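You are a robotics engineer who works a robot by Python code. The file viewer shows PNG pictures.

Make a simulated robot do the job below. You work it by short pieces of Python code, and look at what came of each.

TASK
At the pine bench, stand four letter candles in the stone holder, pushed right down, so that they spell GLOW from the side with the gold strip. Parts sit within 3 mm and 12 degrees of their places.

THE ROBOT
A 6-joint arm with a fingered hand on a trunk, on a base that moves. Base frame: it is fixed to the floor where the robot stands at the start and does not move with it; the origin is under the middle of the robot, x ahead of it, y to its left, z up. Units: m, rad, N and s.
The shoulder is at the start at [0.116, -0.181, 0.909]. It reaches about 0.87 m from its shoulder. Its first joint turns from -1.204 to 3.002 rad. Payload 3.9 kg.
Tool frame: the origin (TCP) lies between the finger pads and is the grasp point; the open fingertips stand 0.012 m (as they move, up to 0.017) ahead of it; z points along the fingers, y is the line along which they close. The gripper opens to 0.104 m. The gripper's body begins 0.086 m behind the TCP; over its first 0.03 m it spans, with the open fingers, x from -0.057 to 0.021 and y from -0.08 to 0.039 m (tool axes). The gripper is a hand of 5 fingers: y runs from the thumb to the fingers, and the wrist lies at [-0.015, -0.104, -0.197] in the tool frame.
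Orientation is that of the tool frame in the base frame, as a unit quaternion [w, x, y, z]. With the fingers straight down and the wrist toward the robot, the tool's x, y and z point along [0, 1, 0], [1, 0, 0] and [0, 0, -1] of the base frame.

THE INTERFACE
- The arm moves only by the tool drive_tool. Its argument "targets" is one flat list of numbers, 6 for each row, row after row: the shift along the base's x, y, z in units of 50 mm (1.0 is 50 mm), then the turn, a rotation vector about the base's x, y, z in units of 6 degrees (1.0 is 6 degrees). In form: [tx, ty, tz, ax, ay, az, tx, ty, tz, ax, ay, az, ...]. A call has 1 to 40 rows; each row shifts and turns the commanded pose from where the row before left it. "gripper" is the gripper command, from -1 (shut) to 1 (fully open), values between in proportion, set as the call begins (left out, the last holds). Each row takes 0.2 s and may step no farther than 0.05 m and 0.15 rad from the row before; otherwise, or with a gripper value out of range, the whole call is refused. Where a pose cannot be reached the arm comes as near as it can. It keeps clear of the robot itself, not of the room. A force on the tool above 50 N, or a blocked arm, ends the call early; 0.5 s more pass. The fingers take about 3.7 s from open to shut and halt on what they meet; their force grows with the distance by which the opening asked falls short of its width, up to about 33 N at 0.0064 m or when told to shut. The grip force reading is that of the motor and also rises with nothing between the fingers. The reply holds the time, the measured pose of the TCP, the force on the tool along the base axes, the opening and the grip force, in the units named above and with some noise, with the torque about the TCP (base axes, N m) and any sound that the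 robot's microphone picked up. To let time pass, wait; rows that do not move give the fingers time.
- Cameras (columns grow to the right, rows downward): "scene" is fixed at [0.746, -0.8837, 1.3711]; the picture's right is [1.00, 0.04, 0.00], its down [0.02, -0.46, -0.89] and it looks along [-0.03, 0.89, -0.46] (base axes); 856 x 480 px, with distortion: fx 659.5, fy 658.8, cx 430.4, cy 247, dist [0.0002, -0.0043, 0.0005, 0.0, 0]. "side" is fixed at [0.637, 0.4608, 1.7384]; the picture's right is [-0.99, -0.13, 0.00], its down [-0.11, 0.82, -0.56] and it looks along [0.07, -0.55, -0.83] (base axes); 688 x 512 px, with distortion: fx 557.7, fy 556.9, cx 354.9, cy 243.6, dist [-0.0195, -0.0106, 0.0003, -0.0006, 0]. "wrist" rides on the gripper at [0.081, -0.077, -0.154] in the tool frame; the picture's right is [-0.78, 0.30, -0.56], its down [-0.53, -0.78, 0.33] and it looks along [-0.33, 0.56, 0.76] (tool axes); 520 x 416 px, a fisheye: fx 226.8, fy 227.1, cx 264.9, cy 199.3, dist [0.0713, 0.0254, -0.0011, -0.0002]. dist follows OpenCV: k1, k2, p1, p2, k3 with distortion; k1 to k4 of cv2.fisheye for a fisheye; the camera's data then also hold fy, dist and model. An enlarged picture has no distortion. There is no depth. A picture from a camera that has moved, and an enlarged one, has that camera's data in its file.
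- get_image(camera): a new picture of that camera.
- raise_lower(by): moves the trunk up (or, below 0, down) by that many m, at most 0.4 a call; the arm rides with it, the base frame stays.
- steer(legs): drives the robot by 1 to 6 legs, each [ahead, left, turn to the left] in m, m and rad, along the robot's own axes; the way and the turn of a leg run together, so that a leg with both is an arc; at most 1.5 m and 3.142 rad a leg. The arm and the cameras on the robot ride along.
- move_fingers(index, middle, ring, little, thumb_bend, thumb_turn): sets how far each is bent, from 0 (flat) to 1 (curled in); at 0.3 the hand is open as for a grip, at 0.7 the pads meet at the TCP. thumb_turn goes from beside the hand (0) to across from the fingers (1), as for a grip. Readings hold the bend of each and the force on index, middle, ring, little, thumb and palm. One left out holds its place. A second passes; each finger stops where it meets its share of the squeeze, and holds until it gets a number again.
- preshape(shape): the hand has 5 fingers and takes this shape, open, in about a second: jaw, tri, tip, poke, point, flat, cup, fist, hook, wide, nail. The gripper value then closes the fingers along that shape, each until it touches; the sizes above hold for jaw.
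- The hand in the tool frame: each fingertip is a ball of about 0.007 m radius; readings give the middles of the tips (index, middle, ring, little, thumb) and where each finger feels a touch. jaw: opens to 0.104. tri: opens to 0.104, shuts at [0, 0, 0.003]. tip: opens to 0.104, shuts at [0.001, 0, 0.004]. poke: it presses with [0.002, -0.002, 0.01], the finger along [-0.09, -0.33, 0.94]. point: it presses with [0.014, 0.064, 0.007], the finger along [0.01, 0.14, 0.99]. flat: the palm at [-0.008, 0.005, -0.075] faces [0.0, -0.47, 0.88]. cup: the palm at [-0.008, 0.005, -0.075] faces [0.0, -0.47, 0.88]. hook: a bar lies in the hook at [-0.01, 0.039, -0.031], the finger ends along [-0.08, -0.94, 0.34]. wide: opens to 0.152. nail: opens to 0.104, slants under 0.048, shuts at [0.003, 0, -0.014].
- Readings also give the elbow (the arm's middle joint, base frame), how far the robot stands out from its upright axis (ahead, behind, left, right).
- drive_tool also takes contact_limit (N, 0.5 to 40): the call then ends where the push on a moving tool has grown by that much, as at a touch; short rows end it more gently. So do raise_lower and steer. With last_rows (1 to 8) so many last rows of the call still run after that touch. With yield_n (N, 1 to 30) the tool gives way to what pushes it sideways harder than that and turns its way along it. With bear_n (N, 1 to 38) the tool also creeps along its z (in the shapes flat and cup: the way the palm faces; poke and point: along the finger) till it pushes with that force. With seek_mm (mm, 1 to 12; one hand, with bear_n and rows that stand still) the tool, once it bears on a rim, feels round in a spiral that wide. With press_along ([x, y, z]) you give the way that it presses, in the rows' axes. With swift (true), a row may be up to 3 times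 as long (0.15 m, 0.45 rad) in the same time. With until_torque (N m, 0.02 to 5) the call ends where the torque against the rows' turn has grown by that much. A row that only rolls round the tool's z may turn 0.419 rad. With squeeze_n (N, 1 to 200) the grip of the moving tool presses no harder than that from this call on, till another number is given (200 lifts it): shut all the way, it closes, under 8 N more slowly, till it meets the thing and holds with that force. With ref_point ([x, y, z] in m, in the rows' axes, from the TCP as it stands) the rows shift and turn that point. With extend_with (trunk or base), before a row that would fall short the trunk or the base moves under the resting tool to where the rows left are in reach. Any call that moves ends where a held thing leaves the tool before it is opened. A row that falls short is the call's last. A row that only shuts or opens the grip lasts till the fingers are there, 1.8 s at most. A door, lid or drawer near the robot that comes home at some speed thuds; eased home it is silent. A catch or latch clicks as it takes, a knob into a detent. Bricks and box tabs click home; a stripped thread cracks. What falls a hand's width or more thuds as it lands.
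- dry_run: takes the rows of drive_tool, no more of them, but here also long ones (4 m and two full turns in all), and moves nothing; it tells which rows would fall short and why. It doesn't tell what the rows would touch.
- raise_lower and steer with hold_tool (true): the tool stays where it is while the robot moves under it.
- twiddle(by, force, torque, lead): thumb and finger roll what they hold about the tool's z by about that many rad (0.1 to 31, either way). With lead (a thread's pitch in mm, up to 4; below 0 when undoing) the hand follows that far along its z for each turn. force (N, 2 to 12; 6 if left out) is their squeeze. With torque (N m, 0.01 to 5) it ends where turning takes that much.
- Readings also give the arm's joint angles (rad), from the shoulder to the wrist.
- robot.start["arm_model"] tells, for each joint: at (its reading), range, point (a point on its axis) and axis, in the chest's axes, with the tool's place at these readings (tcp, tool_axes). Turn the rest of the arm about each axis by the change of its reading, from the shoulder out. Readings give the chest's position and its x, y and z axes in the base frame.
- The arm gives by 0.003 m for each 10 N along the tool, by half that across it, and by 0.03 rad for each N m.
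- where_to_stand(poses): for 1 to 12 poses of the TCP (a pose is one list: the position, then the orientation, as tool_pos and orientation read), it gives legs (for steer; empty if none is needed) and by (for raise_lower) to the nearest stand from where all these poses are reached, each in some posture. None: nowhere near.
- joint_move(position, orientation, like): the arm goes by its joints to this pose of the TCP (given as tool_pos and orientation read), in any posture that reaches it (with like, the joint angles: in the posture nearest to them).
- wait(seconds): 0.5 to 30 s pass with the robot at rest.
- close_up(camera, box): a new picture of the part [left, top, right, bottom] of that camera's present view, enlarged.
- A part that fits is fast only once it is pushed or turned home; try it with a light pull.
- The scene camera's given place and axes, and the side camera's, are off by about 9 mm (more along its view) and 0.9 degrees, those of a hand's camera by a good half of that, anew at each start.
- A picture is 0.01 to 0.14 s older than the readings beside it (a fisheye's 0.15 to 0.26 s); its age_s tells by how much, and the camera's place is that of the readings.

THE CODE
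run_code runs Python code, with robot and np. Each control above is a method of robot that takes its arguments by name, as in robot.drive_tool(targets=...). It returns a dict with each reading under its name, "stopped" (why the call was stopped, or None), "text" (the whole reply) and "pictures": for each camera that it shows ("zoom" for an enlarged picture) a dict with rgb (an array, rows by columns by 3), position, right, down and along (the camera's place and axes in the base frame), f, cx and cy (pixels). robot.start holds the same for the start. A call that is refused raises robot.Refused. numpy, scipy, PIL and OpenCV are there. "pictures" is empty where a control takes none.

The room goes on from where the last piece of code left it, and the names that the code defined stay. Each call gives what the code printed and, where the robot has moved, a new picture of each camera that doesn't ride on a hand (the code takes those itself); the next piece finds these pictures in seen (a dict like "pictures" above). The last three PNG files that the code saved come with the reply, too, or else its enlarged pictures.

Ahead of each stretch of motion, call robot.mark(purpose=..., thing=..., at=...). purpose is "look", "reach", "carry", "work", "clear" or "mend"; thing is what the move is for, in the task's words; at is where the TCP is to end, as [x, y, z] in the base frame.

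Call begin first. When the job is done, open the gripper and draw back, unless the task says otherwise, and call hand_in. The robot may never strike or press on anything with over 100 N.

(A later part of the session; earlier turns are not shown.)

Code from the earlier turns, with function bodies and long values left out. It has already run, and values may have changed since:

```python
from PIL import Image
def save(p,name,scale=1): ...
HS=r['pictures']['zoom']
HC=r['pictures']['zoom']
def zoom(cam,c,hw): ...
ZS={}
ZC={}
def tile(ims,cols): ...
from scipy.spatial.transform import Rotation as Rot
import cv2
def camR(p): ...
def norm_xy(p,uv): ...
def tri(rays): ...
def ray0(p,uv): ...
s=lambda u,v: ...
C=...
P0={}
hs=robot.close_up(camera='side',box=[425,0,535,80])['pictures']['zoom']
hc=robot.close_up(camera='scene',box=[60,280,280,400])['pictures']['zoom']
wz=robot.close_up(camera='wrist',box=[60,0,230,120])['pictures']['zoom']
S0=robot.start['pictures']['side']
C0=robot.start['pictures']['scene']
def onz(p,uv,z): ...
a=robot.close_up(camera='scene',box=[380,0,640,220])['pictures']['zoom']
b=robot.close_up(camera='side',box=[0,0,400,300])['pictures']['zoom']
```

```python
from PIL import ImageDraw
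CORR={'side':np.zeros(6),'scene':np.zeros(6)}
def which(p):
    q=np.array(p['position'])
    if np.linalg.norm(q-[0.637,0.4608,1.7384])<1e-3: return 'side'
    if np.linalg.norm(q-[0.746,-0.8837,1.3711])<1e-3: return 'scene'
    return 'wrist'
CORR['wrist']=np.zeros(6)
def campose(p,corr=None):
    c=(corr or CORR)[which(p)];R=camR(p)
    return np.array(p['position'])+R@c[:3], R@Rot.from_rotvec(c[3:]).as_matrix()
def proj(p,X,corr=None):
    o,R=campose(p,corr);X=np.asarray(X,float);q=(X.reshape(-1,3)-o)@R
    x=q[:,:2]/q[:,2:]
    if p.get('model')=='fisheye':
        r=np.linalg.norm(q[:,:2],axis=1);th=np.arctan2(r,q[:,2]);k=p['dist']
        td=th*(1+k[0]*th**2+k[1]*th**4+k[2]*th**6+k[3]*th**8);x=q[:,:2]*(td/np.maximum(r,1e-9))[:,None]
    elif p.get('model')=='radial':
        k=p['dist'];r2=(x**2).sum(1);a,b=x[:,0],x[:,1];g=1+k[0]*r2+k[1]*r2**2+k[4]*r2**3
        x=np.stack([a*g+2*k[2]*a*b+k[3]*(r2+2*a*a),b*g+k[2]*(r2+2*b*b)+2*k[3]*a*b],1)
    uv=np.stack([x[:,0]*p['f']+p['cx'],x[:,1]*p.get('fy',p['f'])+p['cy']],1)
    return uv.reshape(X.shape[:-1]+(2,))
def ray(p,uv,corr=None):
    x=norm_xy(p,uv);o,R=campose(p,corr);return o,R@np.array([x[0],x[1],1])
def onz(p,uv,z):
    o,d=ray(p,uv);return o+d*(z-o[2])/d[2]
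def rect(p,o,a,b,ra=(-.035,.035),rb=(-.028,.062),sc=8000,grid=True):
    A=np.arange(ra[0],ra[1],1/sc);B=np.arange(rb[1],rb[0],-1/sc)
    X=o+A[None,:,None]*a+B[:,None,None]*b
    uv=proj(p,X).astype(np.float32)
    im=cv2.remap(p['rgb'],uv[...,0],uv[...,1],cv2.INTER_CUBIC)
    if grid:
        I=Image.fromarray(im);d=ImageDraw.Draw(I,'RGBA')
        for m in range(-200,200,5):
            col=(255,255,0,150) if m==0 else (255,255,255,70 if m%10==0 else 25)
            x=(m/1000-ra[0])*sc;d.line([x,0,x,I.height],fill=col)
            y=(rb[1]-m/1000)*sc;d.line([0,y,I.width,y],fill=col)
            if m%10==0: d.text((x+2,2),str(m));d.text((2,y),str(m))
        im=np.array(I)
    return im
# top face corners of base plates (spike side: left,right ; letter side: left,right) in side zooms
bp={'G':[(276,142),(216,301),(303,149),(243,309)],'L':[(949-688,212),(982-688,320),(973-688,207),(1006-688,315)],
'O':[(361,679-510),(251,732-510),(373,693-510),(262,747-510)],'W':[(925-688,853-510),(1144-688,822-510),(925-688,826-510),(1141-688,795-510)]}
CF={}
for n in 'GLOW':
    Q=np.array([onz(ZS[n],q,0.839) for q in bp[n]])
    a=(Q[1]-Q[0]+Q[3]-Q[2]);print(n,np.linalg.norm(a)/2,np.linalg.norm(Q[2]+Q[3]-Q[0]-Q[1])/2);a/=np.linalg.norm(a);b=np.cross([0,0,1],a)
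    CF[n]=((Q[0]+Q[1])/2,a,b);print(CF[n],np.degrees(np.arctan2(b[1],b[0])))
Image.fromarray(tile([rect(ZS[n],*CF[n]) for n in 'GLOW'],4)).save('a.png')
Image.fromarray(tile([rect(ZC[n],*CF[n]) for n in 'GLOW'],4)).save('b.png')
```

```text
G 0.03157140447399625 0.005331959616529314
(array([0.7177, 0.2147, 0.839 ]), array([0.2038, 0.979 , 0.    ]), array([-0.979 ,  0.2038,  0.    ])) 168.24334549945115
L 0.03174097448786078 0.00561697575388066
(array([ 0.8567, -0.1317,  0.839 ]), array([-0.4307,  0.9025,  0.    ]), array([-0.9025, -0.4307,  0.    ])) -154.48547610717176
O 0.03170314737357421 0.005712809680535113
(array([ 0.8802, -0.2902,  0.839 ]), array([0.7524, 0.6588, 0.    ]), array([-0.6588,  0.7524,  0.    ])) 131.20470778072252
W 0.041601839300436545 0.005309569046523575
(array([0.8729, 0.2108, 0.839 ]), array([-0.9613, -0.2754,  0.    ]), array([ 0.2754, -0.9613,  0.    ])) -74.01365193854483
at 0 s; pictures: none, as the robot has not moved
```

View /workdir/runs/start0/a.png

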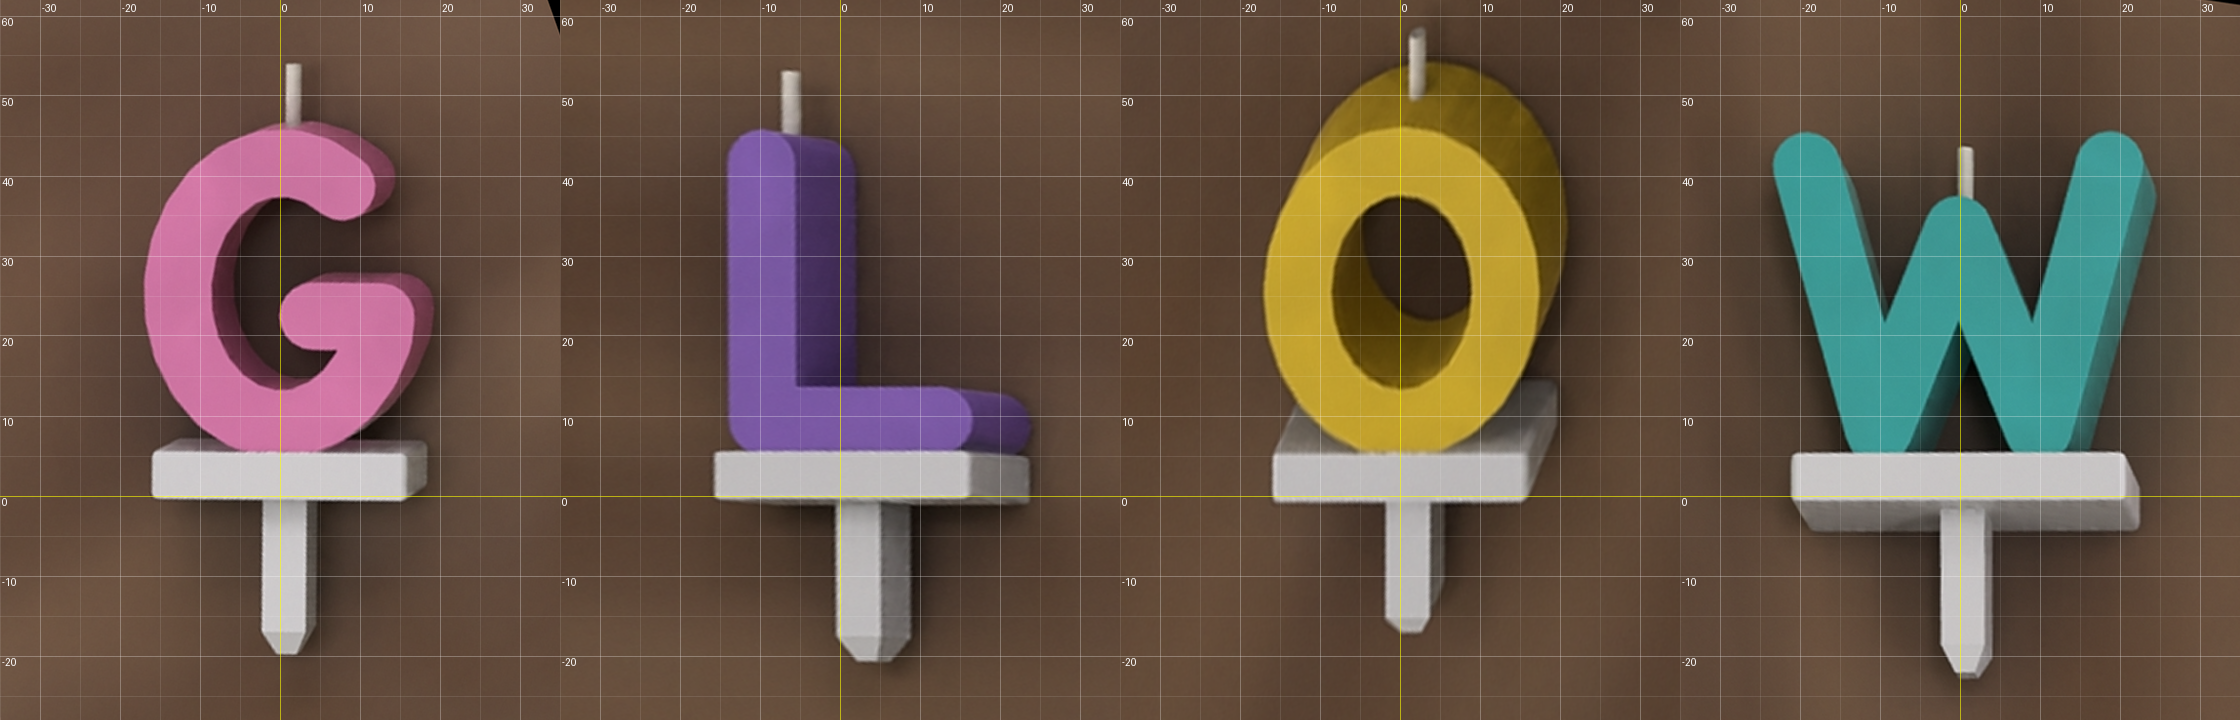

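View /workdir/runs/start0/b.png

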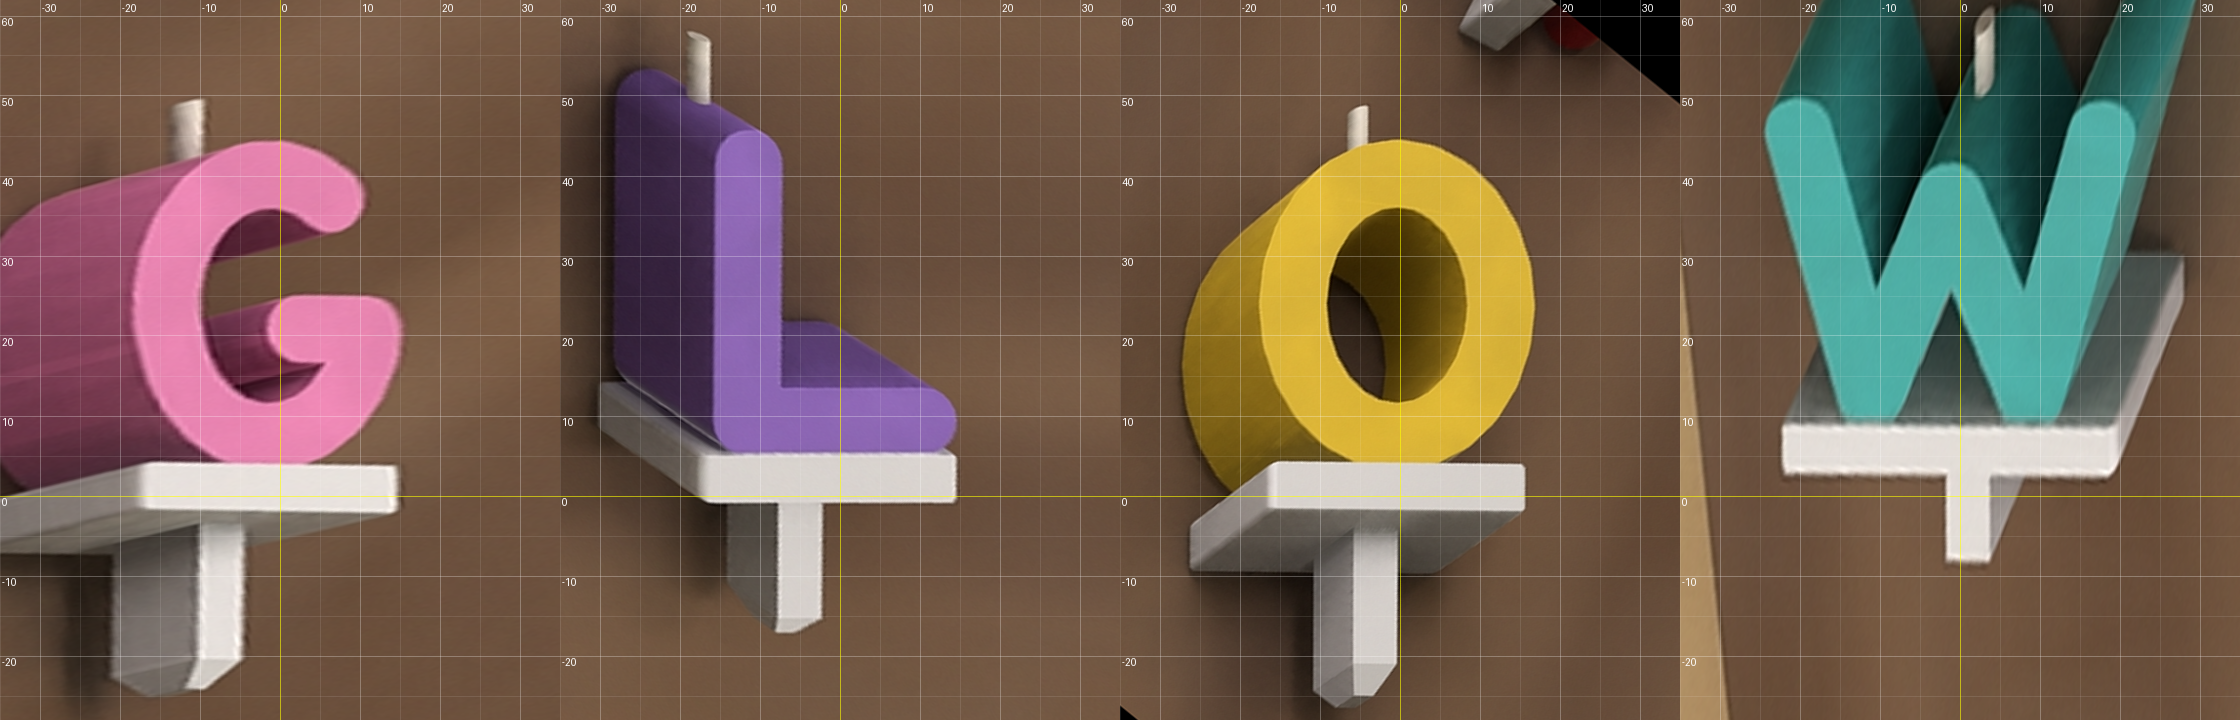

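```python
AM=robot.start['arm_model'];Q0=np.array(AM['at']);RNG=np.array(AM['range']);PT=np.array(AM['point']);AX=np.array(AM['axis'])
JI=[0,1,3,4,5,6]
def orth(M):
    u,s,vt=np.linalg.svd(M);return u@vt
TR0=orth(np.array(AM['tool_axes']).T);TP0=np.array(AM['tcp'])
def rv(v): return cv2.Rodrigues(np.asarray(v,float))[0]
def fk(q,ch):
    R=ch[1].copy();t=ch[0].copy();pts=[];axs=[]
    for j in JI:
        pts.append(R@PT[j]+t);ax=AX[j]/np.linalg.norm(AX[j]);axs.append(R@ax)
        Rj=rv(ax*(q[j]-Q0[j]));t=t+R@(PT[j]-Rj@PT[j]);R=R@Rj
    return R@TP0+t,R@TR0,np.array(pts),np.array(axs)
def logR(R): return Rot.from_matrix(R).as_rotvec()
def ik(p,R,q,ch,it=60):
    q=np.array(q,float)
    for i in range(it):
        pp,RR,pts,axs=fk(q,ch);e=np.r_[p-pp,0.3*cv2.Rodrigues(R@RR.T)[0].ravel()]
        if np.linalg.norm(e)<1e-4: break
        J=np.r_[np.cross(axs,pp-pts).T,0.3*axs.T]
        dq=J.T@np.linalg.solve(J@J.T+1e-4*np.eye(6),e);dq*=min(1,0.4/np.abs(dq).max())
        q[JI]=np.clip(q[JI]+dq,RNG[JI,0],RNG[JI,1])
    return q,np.linalg.norm(e)
def chest(r): return np.array(r['chest position']),orth(np.array(r['chest axes']).T)
def q2R(q): return Rot.from_quat([q[1],q[2],q[3],q[0]]).as_matrix()
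def R2q(R):
    q=Rot.from_matrix(R).as_quat();return [float(q[3]),float(q[0]),float(q[1]),float(q[2])]
print(fk(Q0,chest(robot.start))[:3])
Z=np.array([0,0,1.])
V=P0['h4']-P0['h1'];V[2]=0;V/=np.linalg.norm(V);U=np.cross(V,Z);print(U,V,np.degrees(np.arctan2(U[1],U[0])))
def grip_R(a,b,th,typ='A'):
    n=np.cross(a,b);th=np.radians(th);z=-n*np.cos(th)-b*np.sin(th);y=a if typ=='A' else -a
    return np.array([np.cross(y,z),y,z]).T
PO={}
for n in 'GLO': o,a,b=CF[n];PO['pick'+n]=(o+0.023*b-0.005*Z,grip_R(a,b,45))
o,a,b=CF['W'];PO['pickW_B']=(o+0.023*b-0.005*Z,grip_R(a,b,30,'B'))
PO['tmpG']=(P0['h1']+0.03*Z,grip_R(U,Z,45));PO['tmpG2']=(P0['h1']+0.03*Z,grip_R(U,Z,90));PO['finG']=(P0['h1']+0.03*Z,grip_R(V,Z,90))
PO['tmpL']=(P0['h4']+0.03*Z,grip_R(U,Z,45));PO['finL']=(P0['h2']+0.03*Z,grip_R(V,Z,90))
PO['finO']=(P0['h3']+0.03*Z,grip_R(-V,Z,45));PO['finW_B']=(P0['h4']+0.03*Z,grip_R(-V,Z,30,'B'))
r=robot.where_to_stand(poses=[[float(x) for x in p]+R2q(R) for p,R in PO.values()]);print(r['text'])
for k,(p,R) in PO.items():
    print(k,robot.where_to_stand(poses=[[float(x) for x in p]+R2q(R)])['text'])
```

```text
(array([ 0.527 , -0.4704,  1.0698]), array([[ 0.0006,  1.    ,  0.0031],
       [ 1.    , -0.0006, -0.0033],
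       [-0.0033,  0.0031, -1.    ]]), array([[ 0.1165, -0.1114,  0.9093],
       [ 0.1165, -0.1811,  0.9093],
       [ 0.1435, -0.3662,  1.184 ],
       [ 0.2299, -0.3956,  1.2285],
       [ 0.4219, -0.4847,  1.2668],
       [ 0.4551, -0.4849,  1.2229]]))
[ 0.9251  0.3797 -0.    ] [-0.3797  0.9251  0.    ] 22.316735043627286
legs: None
by: None
pickG legs: [[0.0, 0.0, 0.524]]
by: 0.0
pickL legs: [[0.15, 0.0, 0.0]]
by: 0.0
pickO legs: [[0.075, 0.0, 0.0]]
by: 0.0
pickW_B legs: [[0.15, 0.075, 0.0], [0.0, 0.0, 0.262]]
by: 0.0
tmpG legs: [[0.3, -0.375, 0.0], [0.0, 0.0, 0.524]]
by: 0.0
tmpG2 legs: [[0.225, -0.225, 0.0], [0.0, 0.0, 0.524]]
by: 0.0
finG legs: [[0.3, -0.375, 0.0], [0.0, 0.0, 1.047]]
by: 0.0
tmpL legs: [[0.225, -0.15, 0.0], [0.0, 0.0, 0.524]]
by: 0.0
finL legs: [[0.3, -0.375, 0.0], [0.0, 0.0, 1.047]]
by: 0.0
finO legs: [[0.15, 0.0, 0.0], [0.0, 0.0, 0.262]]
by: 0.0
finW_B legs: [[0.225, -0.15, 0.0]]
by: 0.0
at 0 s; pictures: scene, side
```

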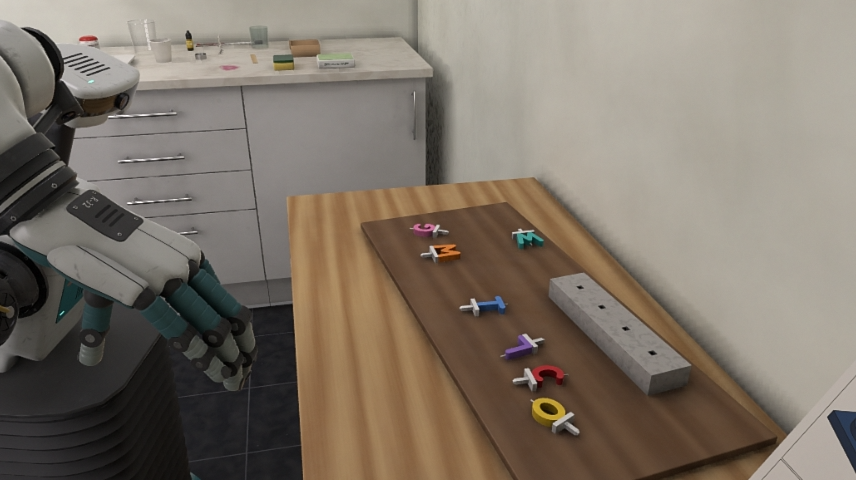

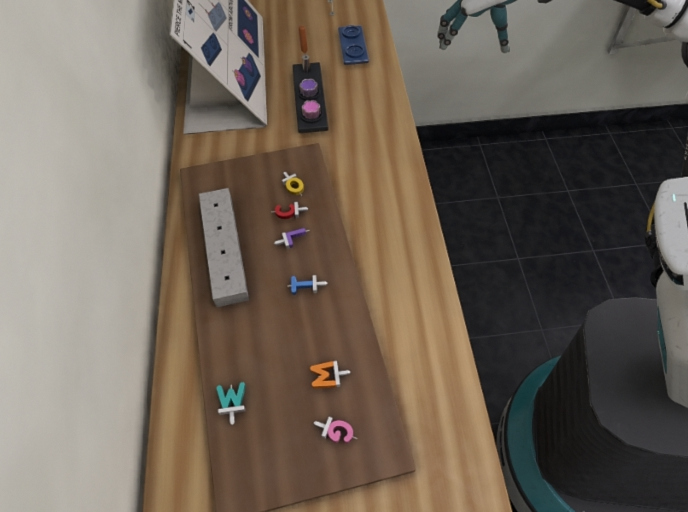

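```python
NB=np.array([np.cos(np.radians(14.1)),np.sin(np.radians(14.1)),0]);TB=np.cross(Z,NB)
def Rz(a): return rv([0,0,a])
b0=robot.start['robot x, y, heading'];c0=chest(robot.start)
CHL=(Rz(-b0[2])@(c0[0]-[b0[0],b0[1],0]),Rz(-b0[2])@c0[1])
def chest_at(x,y,h): return np.array([x,y,0])+Rz(h)@CHL[0],Rz(h)@CHL[1]
def quality(q,ch):
    pp,RR,pts,axs=fk(q,ch);J=np.r_[np.cross(axs,pts[4]-pts).T,0.3*axs.T]
    return np.linalg.svd(J)[1][-1],np.min(np.minimum(q-RNG[:,0],RNG[:,1]-q)[JI])
seeds=[Q0,[0.9,2.2,0,1.0,1.5,-1.0,0.5],[0.9,2.2,0,1.0,-0.5,1.0,2.5],[0.9,2.2,0,1.0,-0.5,1.0,-2.5],[0.9,2.2,0,1,2.5,-1,1.5],[0.9,2.2,0,1,-2.5,-1,-1.]]
def allik(p,R,ch):
    out=[]
    for s_ in seeds:
        q,e=ik(p,R,s_,ch)
        if e<5e-4 and not any(np.abs(q-o).max()<0.05 for o in out): out.append(q)
    return out
for (nbv,sv,h) in [(0.17,-0.38,70),(0.17,-0.42,80)]:
    B=nbv*NB+sv*TB;ch=chest_at(B[0],B[1],np.radians(h));print('---',B,h)
    for k,(p,R) in PO.items():
        for q in allik(p,R,ch): print(k,q[JI].round(2),np.round(quality(q,ch),3),fk(q,ch)[2][2].round(2))
```

```text
--- [ 0.2575 -0.3271  0.    ] 70
pickW_B [-0.05  2.43  1.81  1.2  -0.43  2.25] [0.072 0.14 ] [ 0.72 -0.22  1.12]
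pickW_B [-0.09  2.43  1.41 -1.09  0.43 -1.81] [0.074 0.131] [ 0.72 -0.21  1.11]
pickW_B [ 1.33  0.46  1.65  0.2  -1.78  1.  ] [0.129 0.23 ] [ 0.69 -0.09  0.75]
finG [ 0.47  1.95  0.87  2.48 -1.69 -1.28] [0.027 0.316] [ 0.76 -0.36  1.03]
finG [ 0.32  1.83  0.53 -0.69  1.81  1.53] [0.034 0.197] [ 0.78 -0.36  0.99]
finL [ 0.45  1.98  1.04  2.52 -1.55 -1.17] [0.036 0.339] [ 0.76 -0.36  1.04]
finL [ 0.35  1.84  0.74 -0.68  1.67  1.68] [0.048 0.332] [ 0.78 -0.36  1.  ]
finO [ 0.31  2.24  1.72 -1.87  1.61 -0.26] [0.096 0.328] [ 0.73 -0.32  1.11]
--- [ 0.2672 -0.3659  0.    ] 80
pickW_B [ 0.1   2.14  1.79  1.18 -0.68  2.08] [0.094 0.426] [ 0.75 -0.25  1.07]
pickW_B [ 1.22  0.74  1.67  0.37 -1.73  1.16] [0.097 0.281] [ 0.72 -0.13  0.76]
pickW_B [ 0.05  2.21  1.37 -1.36  0.6  -1.71] [0.082 0.355] [ 0.74 -0.23  1.08]
finG [ 0.95  1.71  0.44 -1.32  1.97  1.59] [0.016 0.041] [ 0.79 -0.34  0.96]
finL [ 1.07  1.62  0.65 -1.4   1.92  1.79] [0.01  0.084] [ 0.79 -0.33  0.94]
at 0 s; pictures: none, as the robot has not moved
```

```python
import time
AXN=AX/np.maximum(np.linalg.norm(AX,axis=1),1e-9)[:,None]
def skew(a): return np.array([[0,-a[2],a[1]],[a[2],0,-a[0]],[-a[1],a[0],0]])
KS=[skew(a) for a in AXN]
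def bfk(q):
    N=len(q);R=np.tile(np.eye(3),(N,1,1));t=np.zeros((N,3));pts=[];axs=[]
    for k,j in enumerate(JI):
        pts.append(R@PT[j]+t);axs.append(R@AXN[j]);d=(q[:,k]-Q0[j])[:,None,None]
        Rj=np.eye(3)+np.sin(d)*KS[j]+(1-np.cos(d))*(KS[j]@KS[j])
        t=t+np.einsum('nij,nj->ni',R,PT[j]-Rj@PT[j]);R=R@Rj
    return R@TP0+t,R@TR0,np.stack(pts,1),np.stack(axs,1)
LO=RNG[JI,0];HI=RNG[JI,1]
def bik(p,R,q,it=30):
    q=q.copy()
    for i in range(it):
        pp,RR,pts,axs=bfk(q);e=np.c_[p-pp,0.3*Rot.from_matrix(R@RR.transpose(0,2,1)).as_rotvec()]
        J=np.concatenate([np.cross(axs,pp[:,None]-pts),0.3*axs],2).transpose(0,2,1)
        if i==it-1: break
        dq=np.einsum('nji,nj->ni',J,np.linalg.solve(J@J.transpose(0,2,1)+1e-4*np.eye(6),e[...,None])[...,0])
        dq*=np.minimum(1,0.5/(1e-9+np.abs(dq).max(1)))[:,None];q=np.clip(q+dq,LO,HI)
    Jw=np.concatenate([np.cross(axs,pts[:,4:5]-pts),0.3*axs],2)
    return q,np.linalg.norm(e,axis=1),np.linalg.svd(Jw)[1][:,-1],np.minimum(q-LO,HI-q).min(1),pts
PO={}
for n in 'GLO': o,a,b=CF[n];PO['pick'+n]=(o+0.023*b-0.005*Z,grip_R(a,b,45))
o,a,b=CF['W'];PO['pickW']=(o+0.023*b-0.005*Z,grip_R(a,b,30,'B'))
PO['tmp1']=(P0['h1']+0.03*Z,grip_R(U,Z,45));PO['tmp3']=(P0['h3']+0.03*Z,grip_R(U,Z,45))
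PO['piv1']=(P0['h1']+0.03*Z,grip_R(U,Z,120));PO['piv3']=(P0['h3']+0.03*Z,grip_R(U,Z,120))
PO['fin1']=(P0['h1']+0.03*Z,grip_R(V,Z,120));PO['fin2']=(P0['h2']+0.03*Z,grip_R(V,Z,120))
PO['finO']=(P0['h3']+0.03*Z,grip_R(-V,Z,45));PO['finW']=(P0['h4']+0.03*Z,grip_R(-V,Z,30,'B'))
ST=[(nbv,sv,h) for nbv in (0.05,0.11,0.17) for sv in np.arange(-0.7,0.11,0.1) for h in range(10,111,10)]
CH=[chest_at(*(a*NB+s_*TB)[:2],np.radians(h)) for a,s_,h in ST];CHp=np.array([c[0] for c in CH]);CHR=np.array([c[1] for c in CH])
sd=[[0.3,2.2,1.4,a,b,c] for a in (-2,0,2) for b in (-1,1) for c in (-2,0,2)]
RES={};t0=time.time()
for k,(p,R) in PO.items():
    pl=np.einsum('nji,nj->ni',CHR,p-CHp);Rl=CHR.transpose(0,2,1)@R
    q,e,sv,mg,pts=bik(np.repeat(pl,len(sd),0),np.repeat(Rl,len(sd),0),np.tile(np.array(sd,float),(len(ST),1)),22)
    ez=(np.einsum('nij,nj->ni',np.repeat(CHR,len(sd),0),pts[:,2])+np.repeat(CHp,len(sd),0))[:,2]
    sc=np.where((e<1e-3)&(ez>0.98),np.minimum(sv/0.05,mg/0.15),0)
    RES[k]=(q.reshape(len(ST),len(sd),6),sc.reshape(len(ST),len(sd)))
print(time.time()-t0)
def best(keys,n=4):
    m=np.min([RES[k][1].max(1) for k in keys],0);print(keys)
    for i in np.argsort(-m)[:n]: print('   ',np.round(ST[i],2),round(m[i],2))
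best(list(PO));best([k for k in PO if k!='pickG']);best([k for k in PO if k not in('pickG','pickW')]);best(['pickG']);best(['pickW','finW']);best(['pickG','tmp1','piv1','fin1']);best(['pickG','tmp3','piv3','fin1'])
```

```text
3.7086596488952637
['pickG', 'pickL', 'pickO', 'pickW', 'tmp1', 'tmp3', 'piv1', 'piv3', 'fin1', 'fin2', 'finO', 'finW']
    [ 0.05 -0.7  10.  ] 0.0
    [ 0.05 -0.7  20.  ] 0.0
    [ 0.05 -0.7  30.  ] 0.0
    [ 0.05 -0.7  40.  ] 0.0
['pickL', 'pickO', 'pickW', 'tmp1', 'tmp3', 'piv1', 'piv3', 'fin1', 'fin2', 'finO', 'finW']
    [ 0.05 -0.7  10.  ] 0.0
    [ 0.05 -0.7  20.  ] 0.0
    [ 0.05 -0.7  30.  ] 0.0
    [ 0.05 -0.7  40.  ] 0.0
['pickL', 'pickO', 'tmp1', 'tmp3', 'piv1', 'piv3', 'fin1', 'fin2', 'finO', 'finW']
    [ 0.05 -0.7  10.  ] 0.0
    [ 0.05 -0.7  20.  ] 0.0
    [ 0.05 -0.7  30.  ] 0.0
    [ 0.05 -0.7  40.  ] 0.0
['pickG']
    [  0.05  -0.5  100.  ] 2.13
    [ 0.05 -0.4  90.  ] 2.05
    [ 0.05 -0.3  80.  ] 2.0
    [  0.11  -0.6  110.  ] 1.92
['pickW', 'finW']
    [ 0.11  0.1  30.  ] 0.93
    [ 0.05 -0.   40.  ] 0.77
    [ 0.17 -0.   60.  ] 0.0
    [ 0.17 -0.   70.  ] 0.0
['pickG', 'tmp1', 'piv1', 'fin1']
    [ 0.05 -0.7  10.  ] 0.0
    [ 0.05 -0.7  20.  ] 0.0
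    [ 0.05 -0.7  30.  ] 0.0
    [ 0.05 -0.7  40.  ] 0.0
['pickG', 'tmp3', 'piv3', 'fin1']
    [ 0.05 -0.7  10.  ] 0.0
    [ 0.05 -0.7  20.  ] 0.0
    [ 0.05 -0.7  30.  ] 0.0
    [ 0.05 -0.7  40.  ] 0.0
at 0 s; pictures: none, as the robot has not moved
```

```python
def show(keys):
    for nbv in (0.05,0.11,0.17):
        print('nb',nbv,' '.join(k.ljust(12) for k in keys))
        for sv in np.arange(-0.7,0.11,0.1):
            idx=[i for i,s_ in enumerate(ST) if s_[0]==nbv and abs(s_[1]-sv)<1e-6]
            print('%7.2f'%sv,'  '.join(''.join('.' if RES[k][1][i].max()<=0 else str(min(9,int(RES[k][1][i].max()*5))) for i in idx) for k in keys))
show(list(PO))
```

```text
nb 0.05 pickG        pickL        pickO        pickW        tmp1         tmp3         piv1         piv3         fin1         fin2         finO         finW        
  -0.70 ...........  ......25...  .......9...  ...........  .......2...  .......13..  ........00.  ...........  ......131..  .......11..  .........22  ........4..
  -0.60 ..........7  ......5....  ......8....  ...........  ....01.....  .....0.4...  ......065..  ........231  .....453...  .....1541..  .......075.  .......4...
  -0.50 .........92  .....5.....  .....8.....  .......343.  ....611....  .....02....  ......66...  .......650.  ....2541...  .....653...  .......85..  ......3....
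  -0.40 ........92.  ...04......  ....8......  ......364..  ...363.....  ....6......  .....47....  ......66...  ....3420...  ....564....  ......65...  .....1.....
  -0.30 .......9...  ..04.......  ...9.......  .....164...  ...........  ...360.....  ....17.....  .....47....  ...........  ...0431....  .....56....  ....3......
  -0.20 ......9....  ..6........  ..9........  .....65....  ...........  ...54......  ...165.....  ....18.....  ...........  ...........  ....38.....  ...54......
  -0.10 .....6.....  .67........  .66........  .....6.....  ...........  ...........  ...443.....  ....75.....  ...........  ...........  ...29......  ..37.......
  -0.00 ....5......  .96........  07.........  ...33......  ...........  ...........  ...........  ...563.....  ...........  ...........  ...95......  ..86.......
   0.10 ...5.......  .31........  34.........  ..063......  ...........  ...........  ...........  ...3310....  ...........  ...........  ..57.......  ...........
nb 0.11 pickG        pickL        pickO        pickW        tmp1         tmp3         piv1         piv3         fin1         fin2         finO         finW        
  -0.70 ...........  ......45...  .......8...  ...........  ......5....  ......25...  .......274.  ........033  .....086...  ......574..  ........274  .......35..
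  -0.60 ..........9  .....33....  ......6....  ........443  ....2......  .....05....  ......095..  .......175.  .....77....  .....385...  .......093.  ......05...
  -0.50 .........85  ....0......  .....4.....  .......56..  ....22.....  ....11.....  ......95...  .......96..  ....57.....  ....185....  .......8...  ......4....
  -0.40 ........74.  ...........  ....5......  ......37...  ...7.......  ....04.....  .....86....  ......86...  ...285.....  ....97.....  ......7....  .....4.....
  -0.30 .......63..  ..1........  ...7.......  .....27....  ..282......  ...7.......  ....56.....  .....76....  ...861.....  ...582.....  .....6.....  ....2......
  -0.20 ......3....  .35........  .07........  ....16.....  ..34.0.....  ..282......  ...28......  ....56.....  ..1431.....  ..175......  ....41.....  ...4.......
  -0.10 .....0.....  .7.........  .8.........  ....6......  ...........  ..762......  ..175......  ...28......  ...........  ...1.......  ...36......  ..54.......
  -0.00 ...........  48.........  65.........  ....5......  ...........  ...........  ..653..0...  ...8.......  ...........  ...........  ..29.......  .27........
   0.10 ..22.......  771........  44.........  ..42.......  ...........  ...........  ...0.......  ..66.......  ...........  ...........  ..94.......  .66........
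nb 0.17 pickG        pickL        pickO        pickW        tmp1         tmp3         piv1         piv3         fin1         fin2         finO         finW        
  -0.70 ...........  ......51...  .......5...  .........22  .....26....  ......47...  .......192.  ........275  .....185...  ......67...  ........091  .......66..
  -0.60 ..........7  .....42....  ......0....  ........56.  ....15.....  .....27....  ......09...  .......094.  .....86....  .....57....  ........9..  ......55...
  -0.50 .........47  ....3......  ...........  .......38..  ...21......  .....5.....  ......9....  .......91..  ....86.....  ....38.....  .......8...  .....34....
  -0.40 ........17.  ...3.......  ....4......  ......28...  ...3.......  ...04......  .....9.....  ......9....  ...68......  ...18......  ......7....  .....4.....
  -0.30 ........6..  ..2........  ..03.......  .....18....  ..71.......  ...1.......  ....92.....  .....9.....  ..295......  ...96......  .....7.....  ....4......
  -0.20 .......4...  .3.........  .42........  ....18.....  .184.......  ..7........  ...62......  ....92.....  ..77.......  ..58.......  ....6......  ...3.......
  -0.10 ......0....  55.........  42.........  ...17......  .24........  .282.......  ..27.......  ...64......  .1441......  .086.......  ...5.......  ..5........
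  -0.00 ...........  91.........  7..........  ...6.......  ...........  .56........  .074.......  ..27.......  ...........  ...........  ..3........  .74........
   0.10 ...1.......  9..........  6..........  ...5.......  ...........  ...........  .554.......  .081.......  ...........  ...........  .38........  19.........
at 0 s; pictures: none, as the robot has not moved
```

```python
def search(PO,ST,chl,sd,minclear=0.09):
    CH=[(np.r_[(a*NB+s_*TB)[:2],0]+Rz(np.radians(h))@chl[0],Rz(np.radians(h))@chl[1]) for a,s_,h in ST];CHp=np.array([c[0] for c in CH]);CHR=np.array([c[1] for c in CH])
    RES={}
    for k,(p,R) in PO.items():
        pl=np.einsum('nji,nj->ni',CHR,p-CHp);Rl=CHR.transpose(0,2,1)@R
        q,e,sv,mg,pts=bik(np.repeat(pl,len(sd),0),np.repeat(Rl,len(sd),0),np.tile(np.array(sd,float),(len(ST),1)),22)
        el=(np.einsum('nij,nj->ni',np.repeat(CHR,len(sd),0),pts[:,2])+np.repeat(CHp,len(sd),0))
        sc=np.where((e<1e-3)&(el[:,2]>0.83+minclear)&(q[:,1]<1.5),np.minimum(sv/0.05,mg/0.15),0)
        RES[k]=(q.reshape(len(ST),len(sd),6),sc.reshape(len(ST),len(sd)))
    return RES
def show(keys):
    for nbv in sorted({s_[0] for s_ in ST}):
        print('nb',nbv,' '.join(k.ljust(12) for k in keys))
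        for sv in sorted({s_[1] for s_ in ST}):
            idx=[i for i,s_ in enumerate(ST) if s_[0]==nbv and abs(s_[1]-sv)<1e-6]
            print('%7.2f'%sv,'  '.join(''.join('.' if RES[k][1][i].max()<=0 else str(min(9,int(RES[k][1][i].max()*5))) for i in idx) for k in keys))
sd=[[0.9,0.6,1.4,a,b,c] for a in (-2,0,2) for b in (-1,1) for c in (-2,0,2)]
ST=[(nbv,sv,h) for nbv in (0.11,0.17) for sv in np.arange(-0.6,0.11,0.1) for h in range(0,101,10)]
for cx,cz,pit in [(0.08,1.15,0.3),(0.02,1.15,0.1),(0.08,1.25,0.3),(0.0,1.25,0.)]:
    print('=====',cx,cz);RES=search(PO,ST,(np.array([cx,0,cz]),rv([0,pit,0])),sd);show(list(PO));best(list(PO),2)
```

```text
....1.....  ..032......  7995.......  ..4897.....  ...........  ...........  ...........  ...675.....  ...........  ...........  .3798......  ...0320....
nb 0.17 pickG        pickL        pickO        pickW        tmp1         tmp3         piv1         piv3         fin1         fin2         finO         finW        
  -0.60 ..........4  .......91..  ...........  ..........4  ...79997...  ...289996..  .....69995.  .......6895  ...49999...  ....79994..  ......58951  ...158.982.
  -0.50 .......382.  ......9....  ...........  .......5897  ..69997....  ..289997...  ...389995..  ....179996.  ..48999....  ..189996...  ....5993.0.  ..17...80..
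  -0.40 ...........  .....9.....  ......0....  .....69288.  ..7999.....  .279378....  ..1799.6...  ...179996..  ..69994....  ..79998....  ...39...1..  .06...80...
  -0.30 ..........6  ....9......  .....4.....  ...169598..  ..6895.....  .59999.....  .3699.7....  ..059..6...  ..6997.....  .18999.....  ..24...4...  06...90....
  -0.20 .........1.  ...9.......  ....2......  ...53.98...  ...564.....  .48994.....  259998.....  .449..7....  ..2674.....  ..6896.....  .23...7....  69..94.....
  -0.10 ........2..  ...7.......  ..35.......  ..55.99....  ...........  ..5773.....  .7999......  4499.8.....  ....22.....  ...563.....  33...8.....  79999......
  -0.00 ...........  9994.......  .88........  159269.....  ...........  ....221....  .3797......  49999......  ...........  ...........  79.........  69995......
   0.10 ....3......  3674.......  997........  389.92.....  ...........  ...........  ...55......  .7997......  ...........  ...........  79..5......  .4774......
['pickG', 'pickL', 'pickO', 'pickW', 'tmp1', 'tmp3', 'piv1', 'piv3', 'fin1', 'fin2', 'finO', 'finW']
    [ 0.11 -0.6   0.  ] 0.0
    [ 0.11 -0.6  10.  ] 0.0
===== 0.08 1.25
nb 0.11 pickG        pickL        pickO        pickW        tmp1         tmp3         piv1         piv3         fin1         fin2         finO         finW        
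  -0.60 ..........3  ...599993..  ....56.99..  ...........  ...389960..  ....58995..  .....48996.  .......6775  ....79982..  ....58996..  ......38883  ....499981.
  -0.50 .......4899  ..599992...  ...55.99...  ........565  ...69973...  ...59996...  ...179996..  .....58996.  ...69994...  ...59997...  ....489993.  ...599980..
  -0.40 .....078999  .599992....  ..65099....  .....079973  ..178851.1.  ..489982...  ..279997...  ...289997..  ..27996....  ..38998....  ...599995..  .0689991...
  -0.30 .....459.95  599994.....  026.99.....  ....699982.  ...46531...  ..58995....  ..79998....  ..179997...  ..06763....  ..48985....  ..399998...  .689994....
  -0.20 ....20..95.  99997......  07.99......  ...799992..  ...........  ..4786301..  .48999.....  .069998....  ...0331....  ..26763....  .399999....  379998.....
  -0.10 .......93..  99994......  89990......  ..699993...  ...........  ...132.....  .37996.....  .59999.....  ...........  ....11.....  399999.....  599994.....
  -0.00 ......9....  79974.1....  9996.......  .489994....  ...........  ...........  ..47640....  .69995.....  ...........  ...........  789995.....  .68973.1...
   0.10 ..0206.....  ..330......  9983.......  .489972....  ...........  ...........  ...........  .37882.....  ...........  ...........  47998......  ..033......
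nb 0.17 pickG        pickL        pickO        pickW        tmp1         tmp3         piv1         piv3         fin1         fin2         finO         finW        
  -0.60 .........47  ...379993..  ....02.293.  .........56  ..299993...  ...299993..  ...149999..  .....379995  ..489997...  ...79999...  .....599972  ...2789992.
  -0.50 .......3999  ..3..991...  ...11..91..  ......48997  .389995....  ..179994...  ...18999...  ...1299994.  .389999....  ..799991...  ....499973.  ..0799991..
  -0.40 ......38999  .40999.....  ..41099....  ....289997.  .79998.....  .179995....  ..06999....  ...069990..  .69999.....  .699995....  ...199993..  ..699992...
  -0.30 ......75.98  59999......  ..3.97.....  ...069997..  .69996...2.  169998.....  .459993....  ..049991...  .79996.....  179998.....  ..089993...  .599991....
  -0.20 ......1.98.  99992......  ...95......  ...49997...  ..57641....  489995.....  549997.....  .349993....  .58973.....  289994.....  .199996....  599992.....
  -0.10 .......96..  9997.......  8.96.......  ..49998....  ...........  .58873.2...  49999......  339997.....  ..2442.....  .47863.....  199998.....  99997......
  -0.00 ....0.83...  9995.......  999........  149999.....  ...........  ...330.....  59996......  39999......  ...........  ...01......  89999......  99994......
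   0.10 ...095.....  687521.....  996........  699993.....  ...........  ...........  .47740.....  89995......  ...........  ...........  99995......  5787411....
['pickG', 'pickL', 'pickO', 'pickW', 'tmp1', 'tmp3', 'piv1', 'piv3', 'fin1', 'fin2', 'finO', 'finW']
    [ 0.11 -0.3  50.  ] 0.87
    [ 0.11 -0.4  60.  ] 0.47
===== 0.0 1.25
nb 0.11 pickG        pickL        pickO        pickW        tmp1         tmp3         piv1         piv3         fin1         fin2         finO         finW        
  -0.60 ...........  ...4799992.  ....389999.  ...........  ......3552.  .......464.  ........355  ..........0  ......0563.  .......465.  .........24  ......26750
  -0.50 ..........5  .16899990..  ..1679999..  ...........  ......553..  ......5750.  ......3676.  .......0565  ......564..  ......575..  .......5781  .....68860.
  -0.40 .......5899  06999991...  .2879999...  ........055  ......441..  .....4663..  .....4785..  ......5786.  .....2541..  .....4662..  .....59992.  ...17996...
  -0.30 ....1669999  3899993....  3289998....  .......6763  ...........  .....4640..  ....3787...  .....6897..  ......320..  .....353...  ....79995..  ...69973...
  -0.20 ....3399994  599997.....  389998.....  .....47873.  ...........  .....0330..  ....5773...  ....6897...  ...........  ......221..  ...78998...  ..27997....
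  -0.10 ....189992.  .69984.....  799991.....  ....37872..  ...........  ...........  ....365....  ...2798....  ...........  ...........  ..57999....  ...6774....
  -0.00 ...28999...  ..35531....  58995......  ....5774...  ...........  ...........  ......21...  ...1675....  ...........  ...........  ..46895....  ....4521...
   0.10 0139996....  ...........  .05531.....  ....3653...  ...........  ...........  ...........  ....243....  ...........  ...........  ...3663....  ...........
nb 0.17 pickG        pickL        pickO        pickW        tmp1         tmp3         piv1         piv3         fin1         fin2         finO         finW        
  -0.60 ...........  ..05999992.  ....2599991  ...........  ....48983..  .....58983.  ......5798.  ........567  ....17996..  .....59980.  ........675  .....699973
  -0.50 .........58  .05999990..  ...459999..  .........46  ...27984...  ....69993..  ....27999..  ......68994  ....7997...  ....69992..  .....389975  ...2799962.
  -0.40 ......36999  0699998....  .0679998...  .......6996  ...37871...  ...59994...  ...48999...  ....38999..  ...48980...  ...59994...  ...2899995.  ..3799963..
  -0.30 .....297999  699998.....  2169996....  .....69996.  ....5640...  ...6997....  ..389994...  ...69999...  ...3775....  ...6997....  ..4999994..  .3799972...
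  -0.20 ....1449997  999991.....  289995.....  ...289996..  .....02....  ...5774....  ..59996....  ..599994...  ....353....  ...4774....  .4999993...  0799991....
  -0.10 .....39996.  99996......  99996......  ..289997...  ...........  ....3431...  ..5898.....  .279996....  ...........  ....1420...  4899997....  .69996.....
  -0.00 ....4.993..  37985......  99980......  ..59997....  ...........  ...........  ...575.....  .27998.....  ...........  ...........  469999.....  .06884.....
   0.10 .017995....  ...331.....  68841......  ..58984....  ...........  ...........  .....21....  ..5885.....  ...........  ...........  .47995.....  ...2431....
['pickG', 'pickL', 'pickO', 'pickW', 'tmp1', 'tmp3', 'piv1', 'piv3', 'fin1', 'fin2', 'finO', 'finW']
    [ 0.17 -0.3  50.  ] 0.57
    [ 0.17 -0.2  50.  ] 0.15
at 0 s; pictures: none, as the robot has not moved
```

```python
LOG=[]
def rd(r,show=True,keys=('t','tool_pos','orientation','contact_force','ft_torque','grip_width','grip_force','bend','finger forces','fingertips','joint angles')):
    global LAST
    LAST=r;LOG.append({k:v for k,v in r.items() if k!='pictures'})
    if show:
        if r['stopped']: print('STOPPED:',r['stopped'])
        print('; '.join(f'{k}={r[k]}' for k in keys if k in r))
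        ex=[k for k in r if k not in robot.start and k!='pictures']
        if ex: print({k:r[k] for k in ex})
    return r
H0=dict(hs=hs,hc=hc,wz=wz)
robot.mark(purpose='reach',thing='letter candle G',at=[0.696,0.219,0.835])
r=rd(robot.preshape(shape='tip'));print(r['text'])
a=robot.close_up(camera='scene',box=[0,170,340,410])['pictures']['zoom']
b=robot.close_up(camera='side',box=[425,0,535,80])['pictures']['zoom']
c=robot.get_image(camera='wrist')['pictures']['wrist']
H1=dict(a=a,b=b,c=c,r=r)
save(a,'a.png',1.5);save(b,'b.png',1.2);save(c,'c.png',2)
```

```text
t=0.9; tool_pos=[0.5293, -0.4742, 1.065]; orientation=[-0.001, 0.707, 0.707, 0.0]; contact_force=[0.2, 0.0, -0.9]; ft_torque=[0.0, -0.03, -0.01]; grip_width=0.1032; grip_force=0.0; bend=[0.31, 0.9, 0.92, 0.92, 0.3, 0.97]; finger forces=[0.1, 0.0, 0.0, 0.1, 0.0, 0.0]; fingertips=[[0.001, 0.058, 0.0026], [-0.0086, -0.0039, -0.0435], [-0.0252, -0.0083, -0.0501], [-0.0365, -0.0093, -0.055], [-0.0003, -0.0586, 0.0013]]; joint angles=[0.431, 2.548, 0.0, 1.321, 2.625, -1.143, -0.152]
t: 0.9
tool_pos: [0.5293, -0.4742, 1.065]
orientation: [-0.001, 0.707, 0.707, 0.0]
contact_force: [0.2, 0.0, -0.9]
ft_torque: [0.0, -0.03, -0.01]
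grip_width: 0.1032
grip_force: 0.0
shape: tip
bend: [0.31, 0.9, 0.92, 0.92, 0.3, 0.97]
finger forces: [0.1, 0.0, 0.0, 0.1, 0.0, 0.0]
fingertips: [[0.001, 0.058, 0.0026], [-0.0086, -0.0039, -0.0435], [-0.0252, -0.0083, -0.0501], [-0.0365, -0.0093, -0.055], [-0.0003, -0.0586, 0.0013]]
joint angles: [0.431, 2.548, 0.0, 1.321, 2.625, -1.143, -0.152]
elbow: [0.1412, -0.367, 1.1844]
trunk travel left (down, up): [-0.052, 0.405]
robot x, y, heading: [0.0024, -0.0016, 0.001]
stands out: [0.597, 0.284, 0.284, 0.537]
chest position: [0.0827, -0.0031, 0.9245]
chest axes: [[0.9103, 0.0015, -0.4139], [0.0, 1.0, 0.0035], [0.4139, -0.0032, 0.9103]]
at 1 s; pictures: scene, side, a.png, b.png, c.png
```

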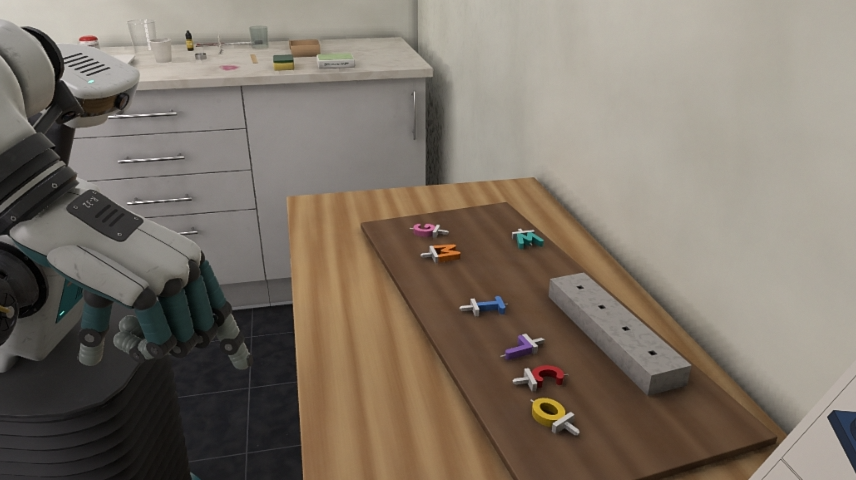

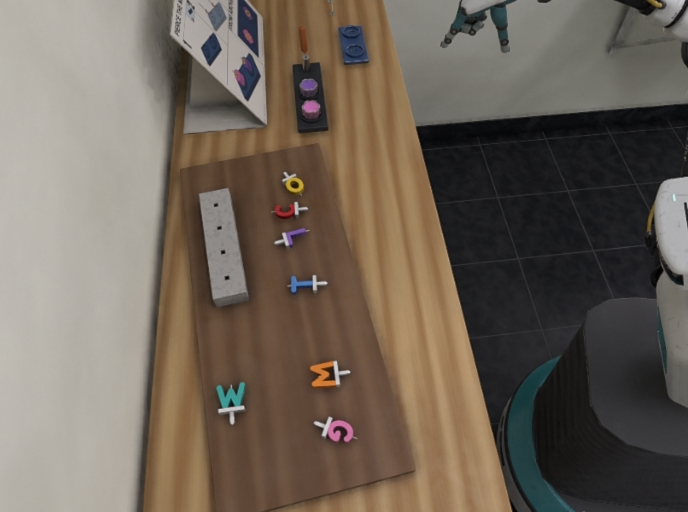

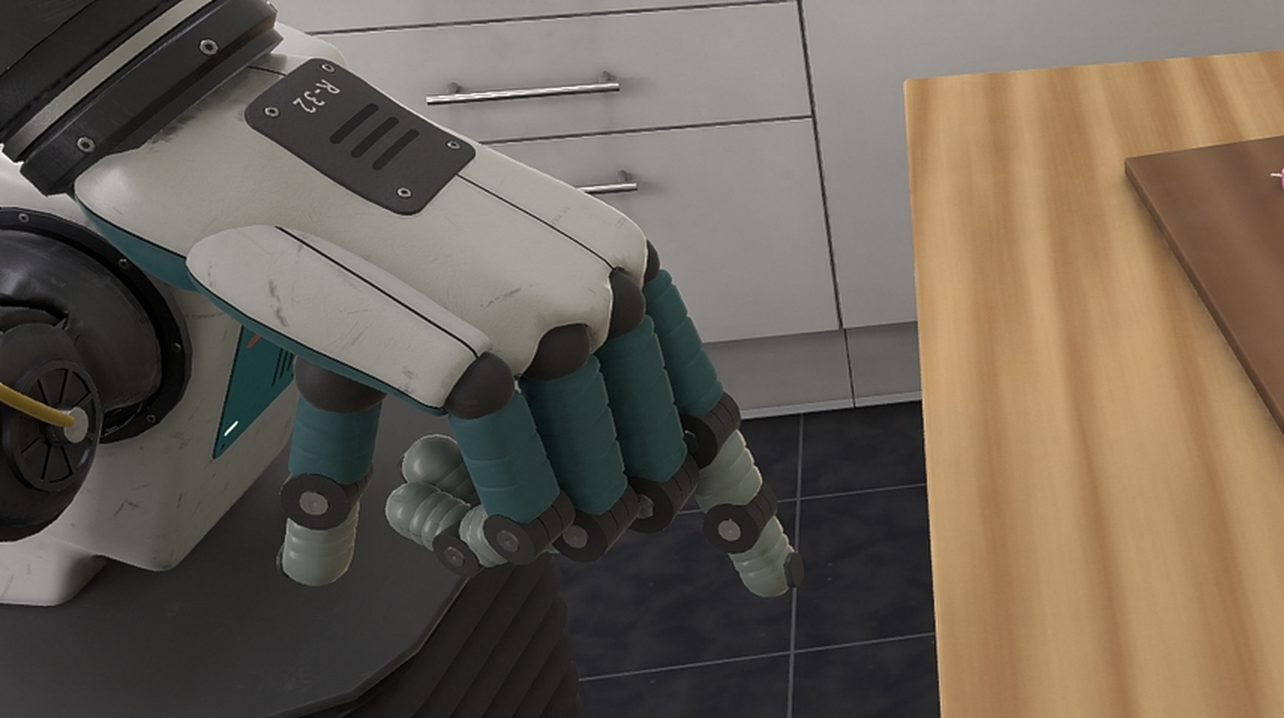

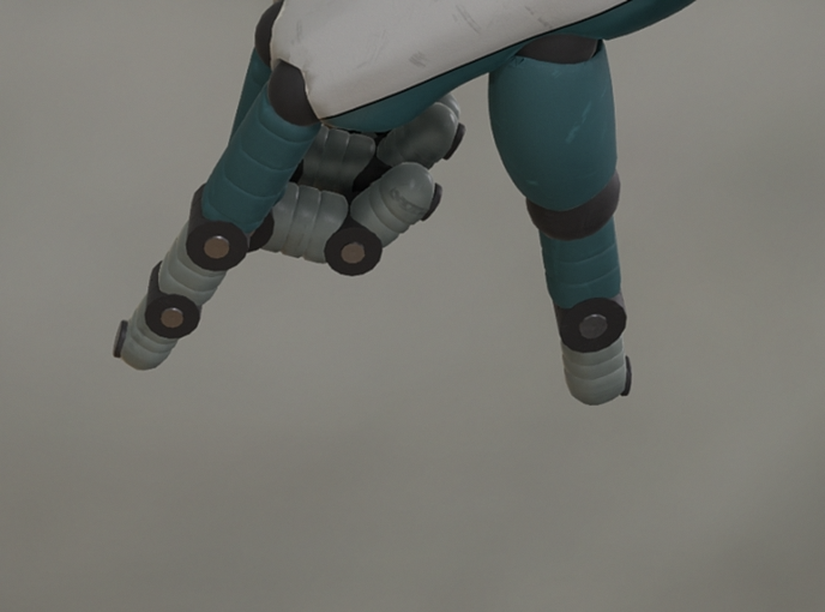

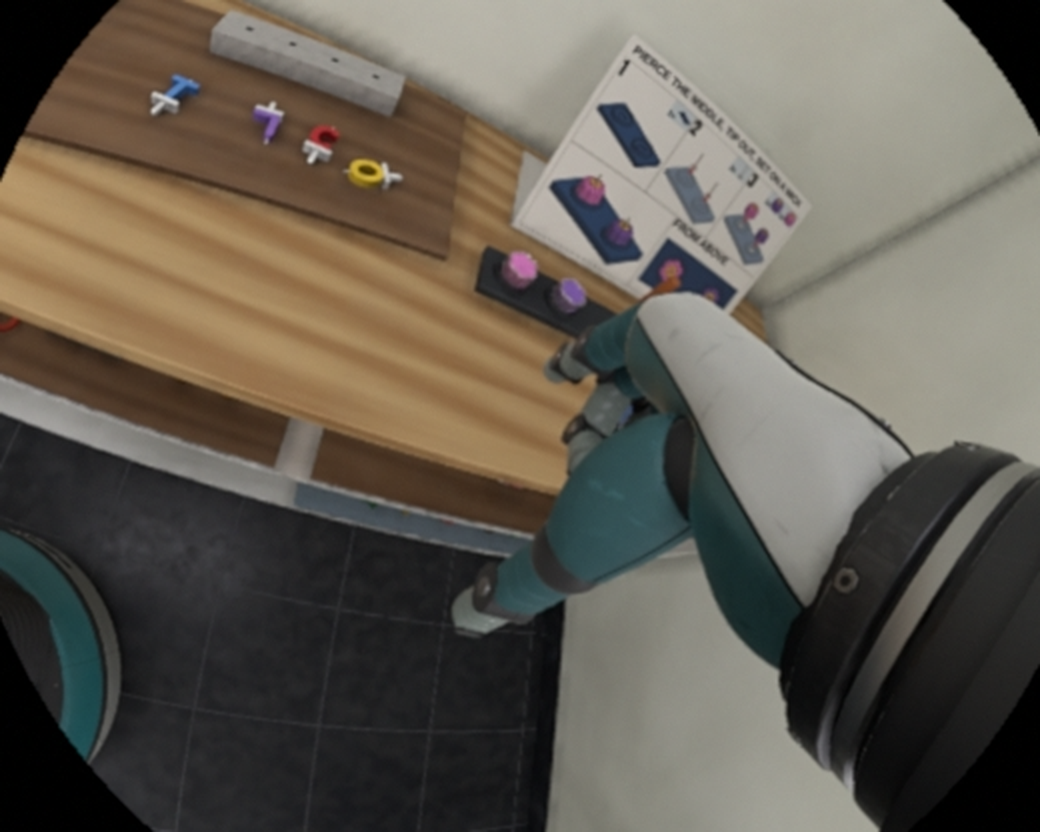

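```python
r=rd(robot.raise_lower(by=0.32),show=False);print(r['text'])
```

```text
t: 5.4
tool_pos: [0.4019, -0.4754, 1.5212]
orientation: [0.099, 0.7, 0.7, 0.1]
contact_force: [0.8, -0.1, 0.3]
ft_torque: [0.01, -0.02, 0.03]
grip_width: 0.1037
grip_force: 0.0
shape: tip
bend: [0.3, 0.93, 0.95, 0.96, 0.3, 0.97]
finger forces: [0.0, 0.1, 0.1, 0.1, 0.0, 0.0]
fingertips: [[0.0003, 0.0582, 0.0013], [-0.0102, -0.0037, -0.0472], [-0.0246, -0.007, -0.0551], [-0.0366, -0.0081, -0.061], [-0.0005, -0.06, 0.0019]]
joint angles: [0.206, 2.564, 0.0, 1.283, 2.669, -1.079, -0.178]
elbow: [-0.0048, -0.3615, 1.5449]
trunk travel left (down, up): [-0.372, 0.085]
robot x, y, heading: [0.0024, -0.0016, 0.001]
stands out: [0.469, 0.284, 0.284, 0.538]
chest position: [-0.0254, -0.0056, 1.2681]
chest axes: [[0.9998, 0.0001, -0.0203], [0.0, 1.0, 0.0036], [0.0203, -0.0036, 0.9998]]
the hand was carried 0.128 m aside
at 5 s; pictures: scene, side
```

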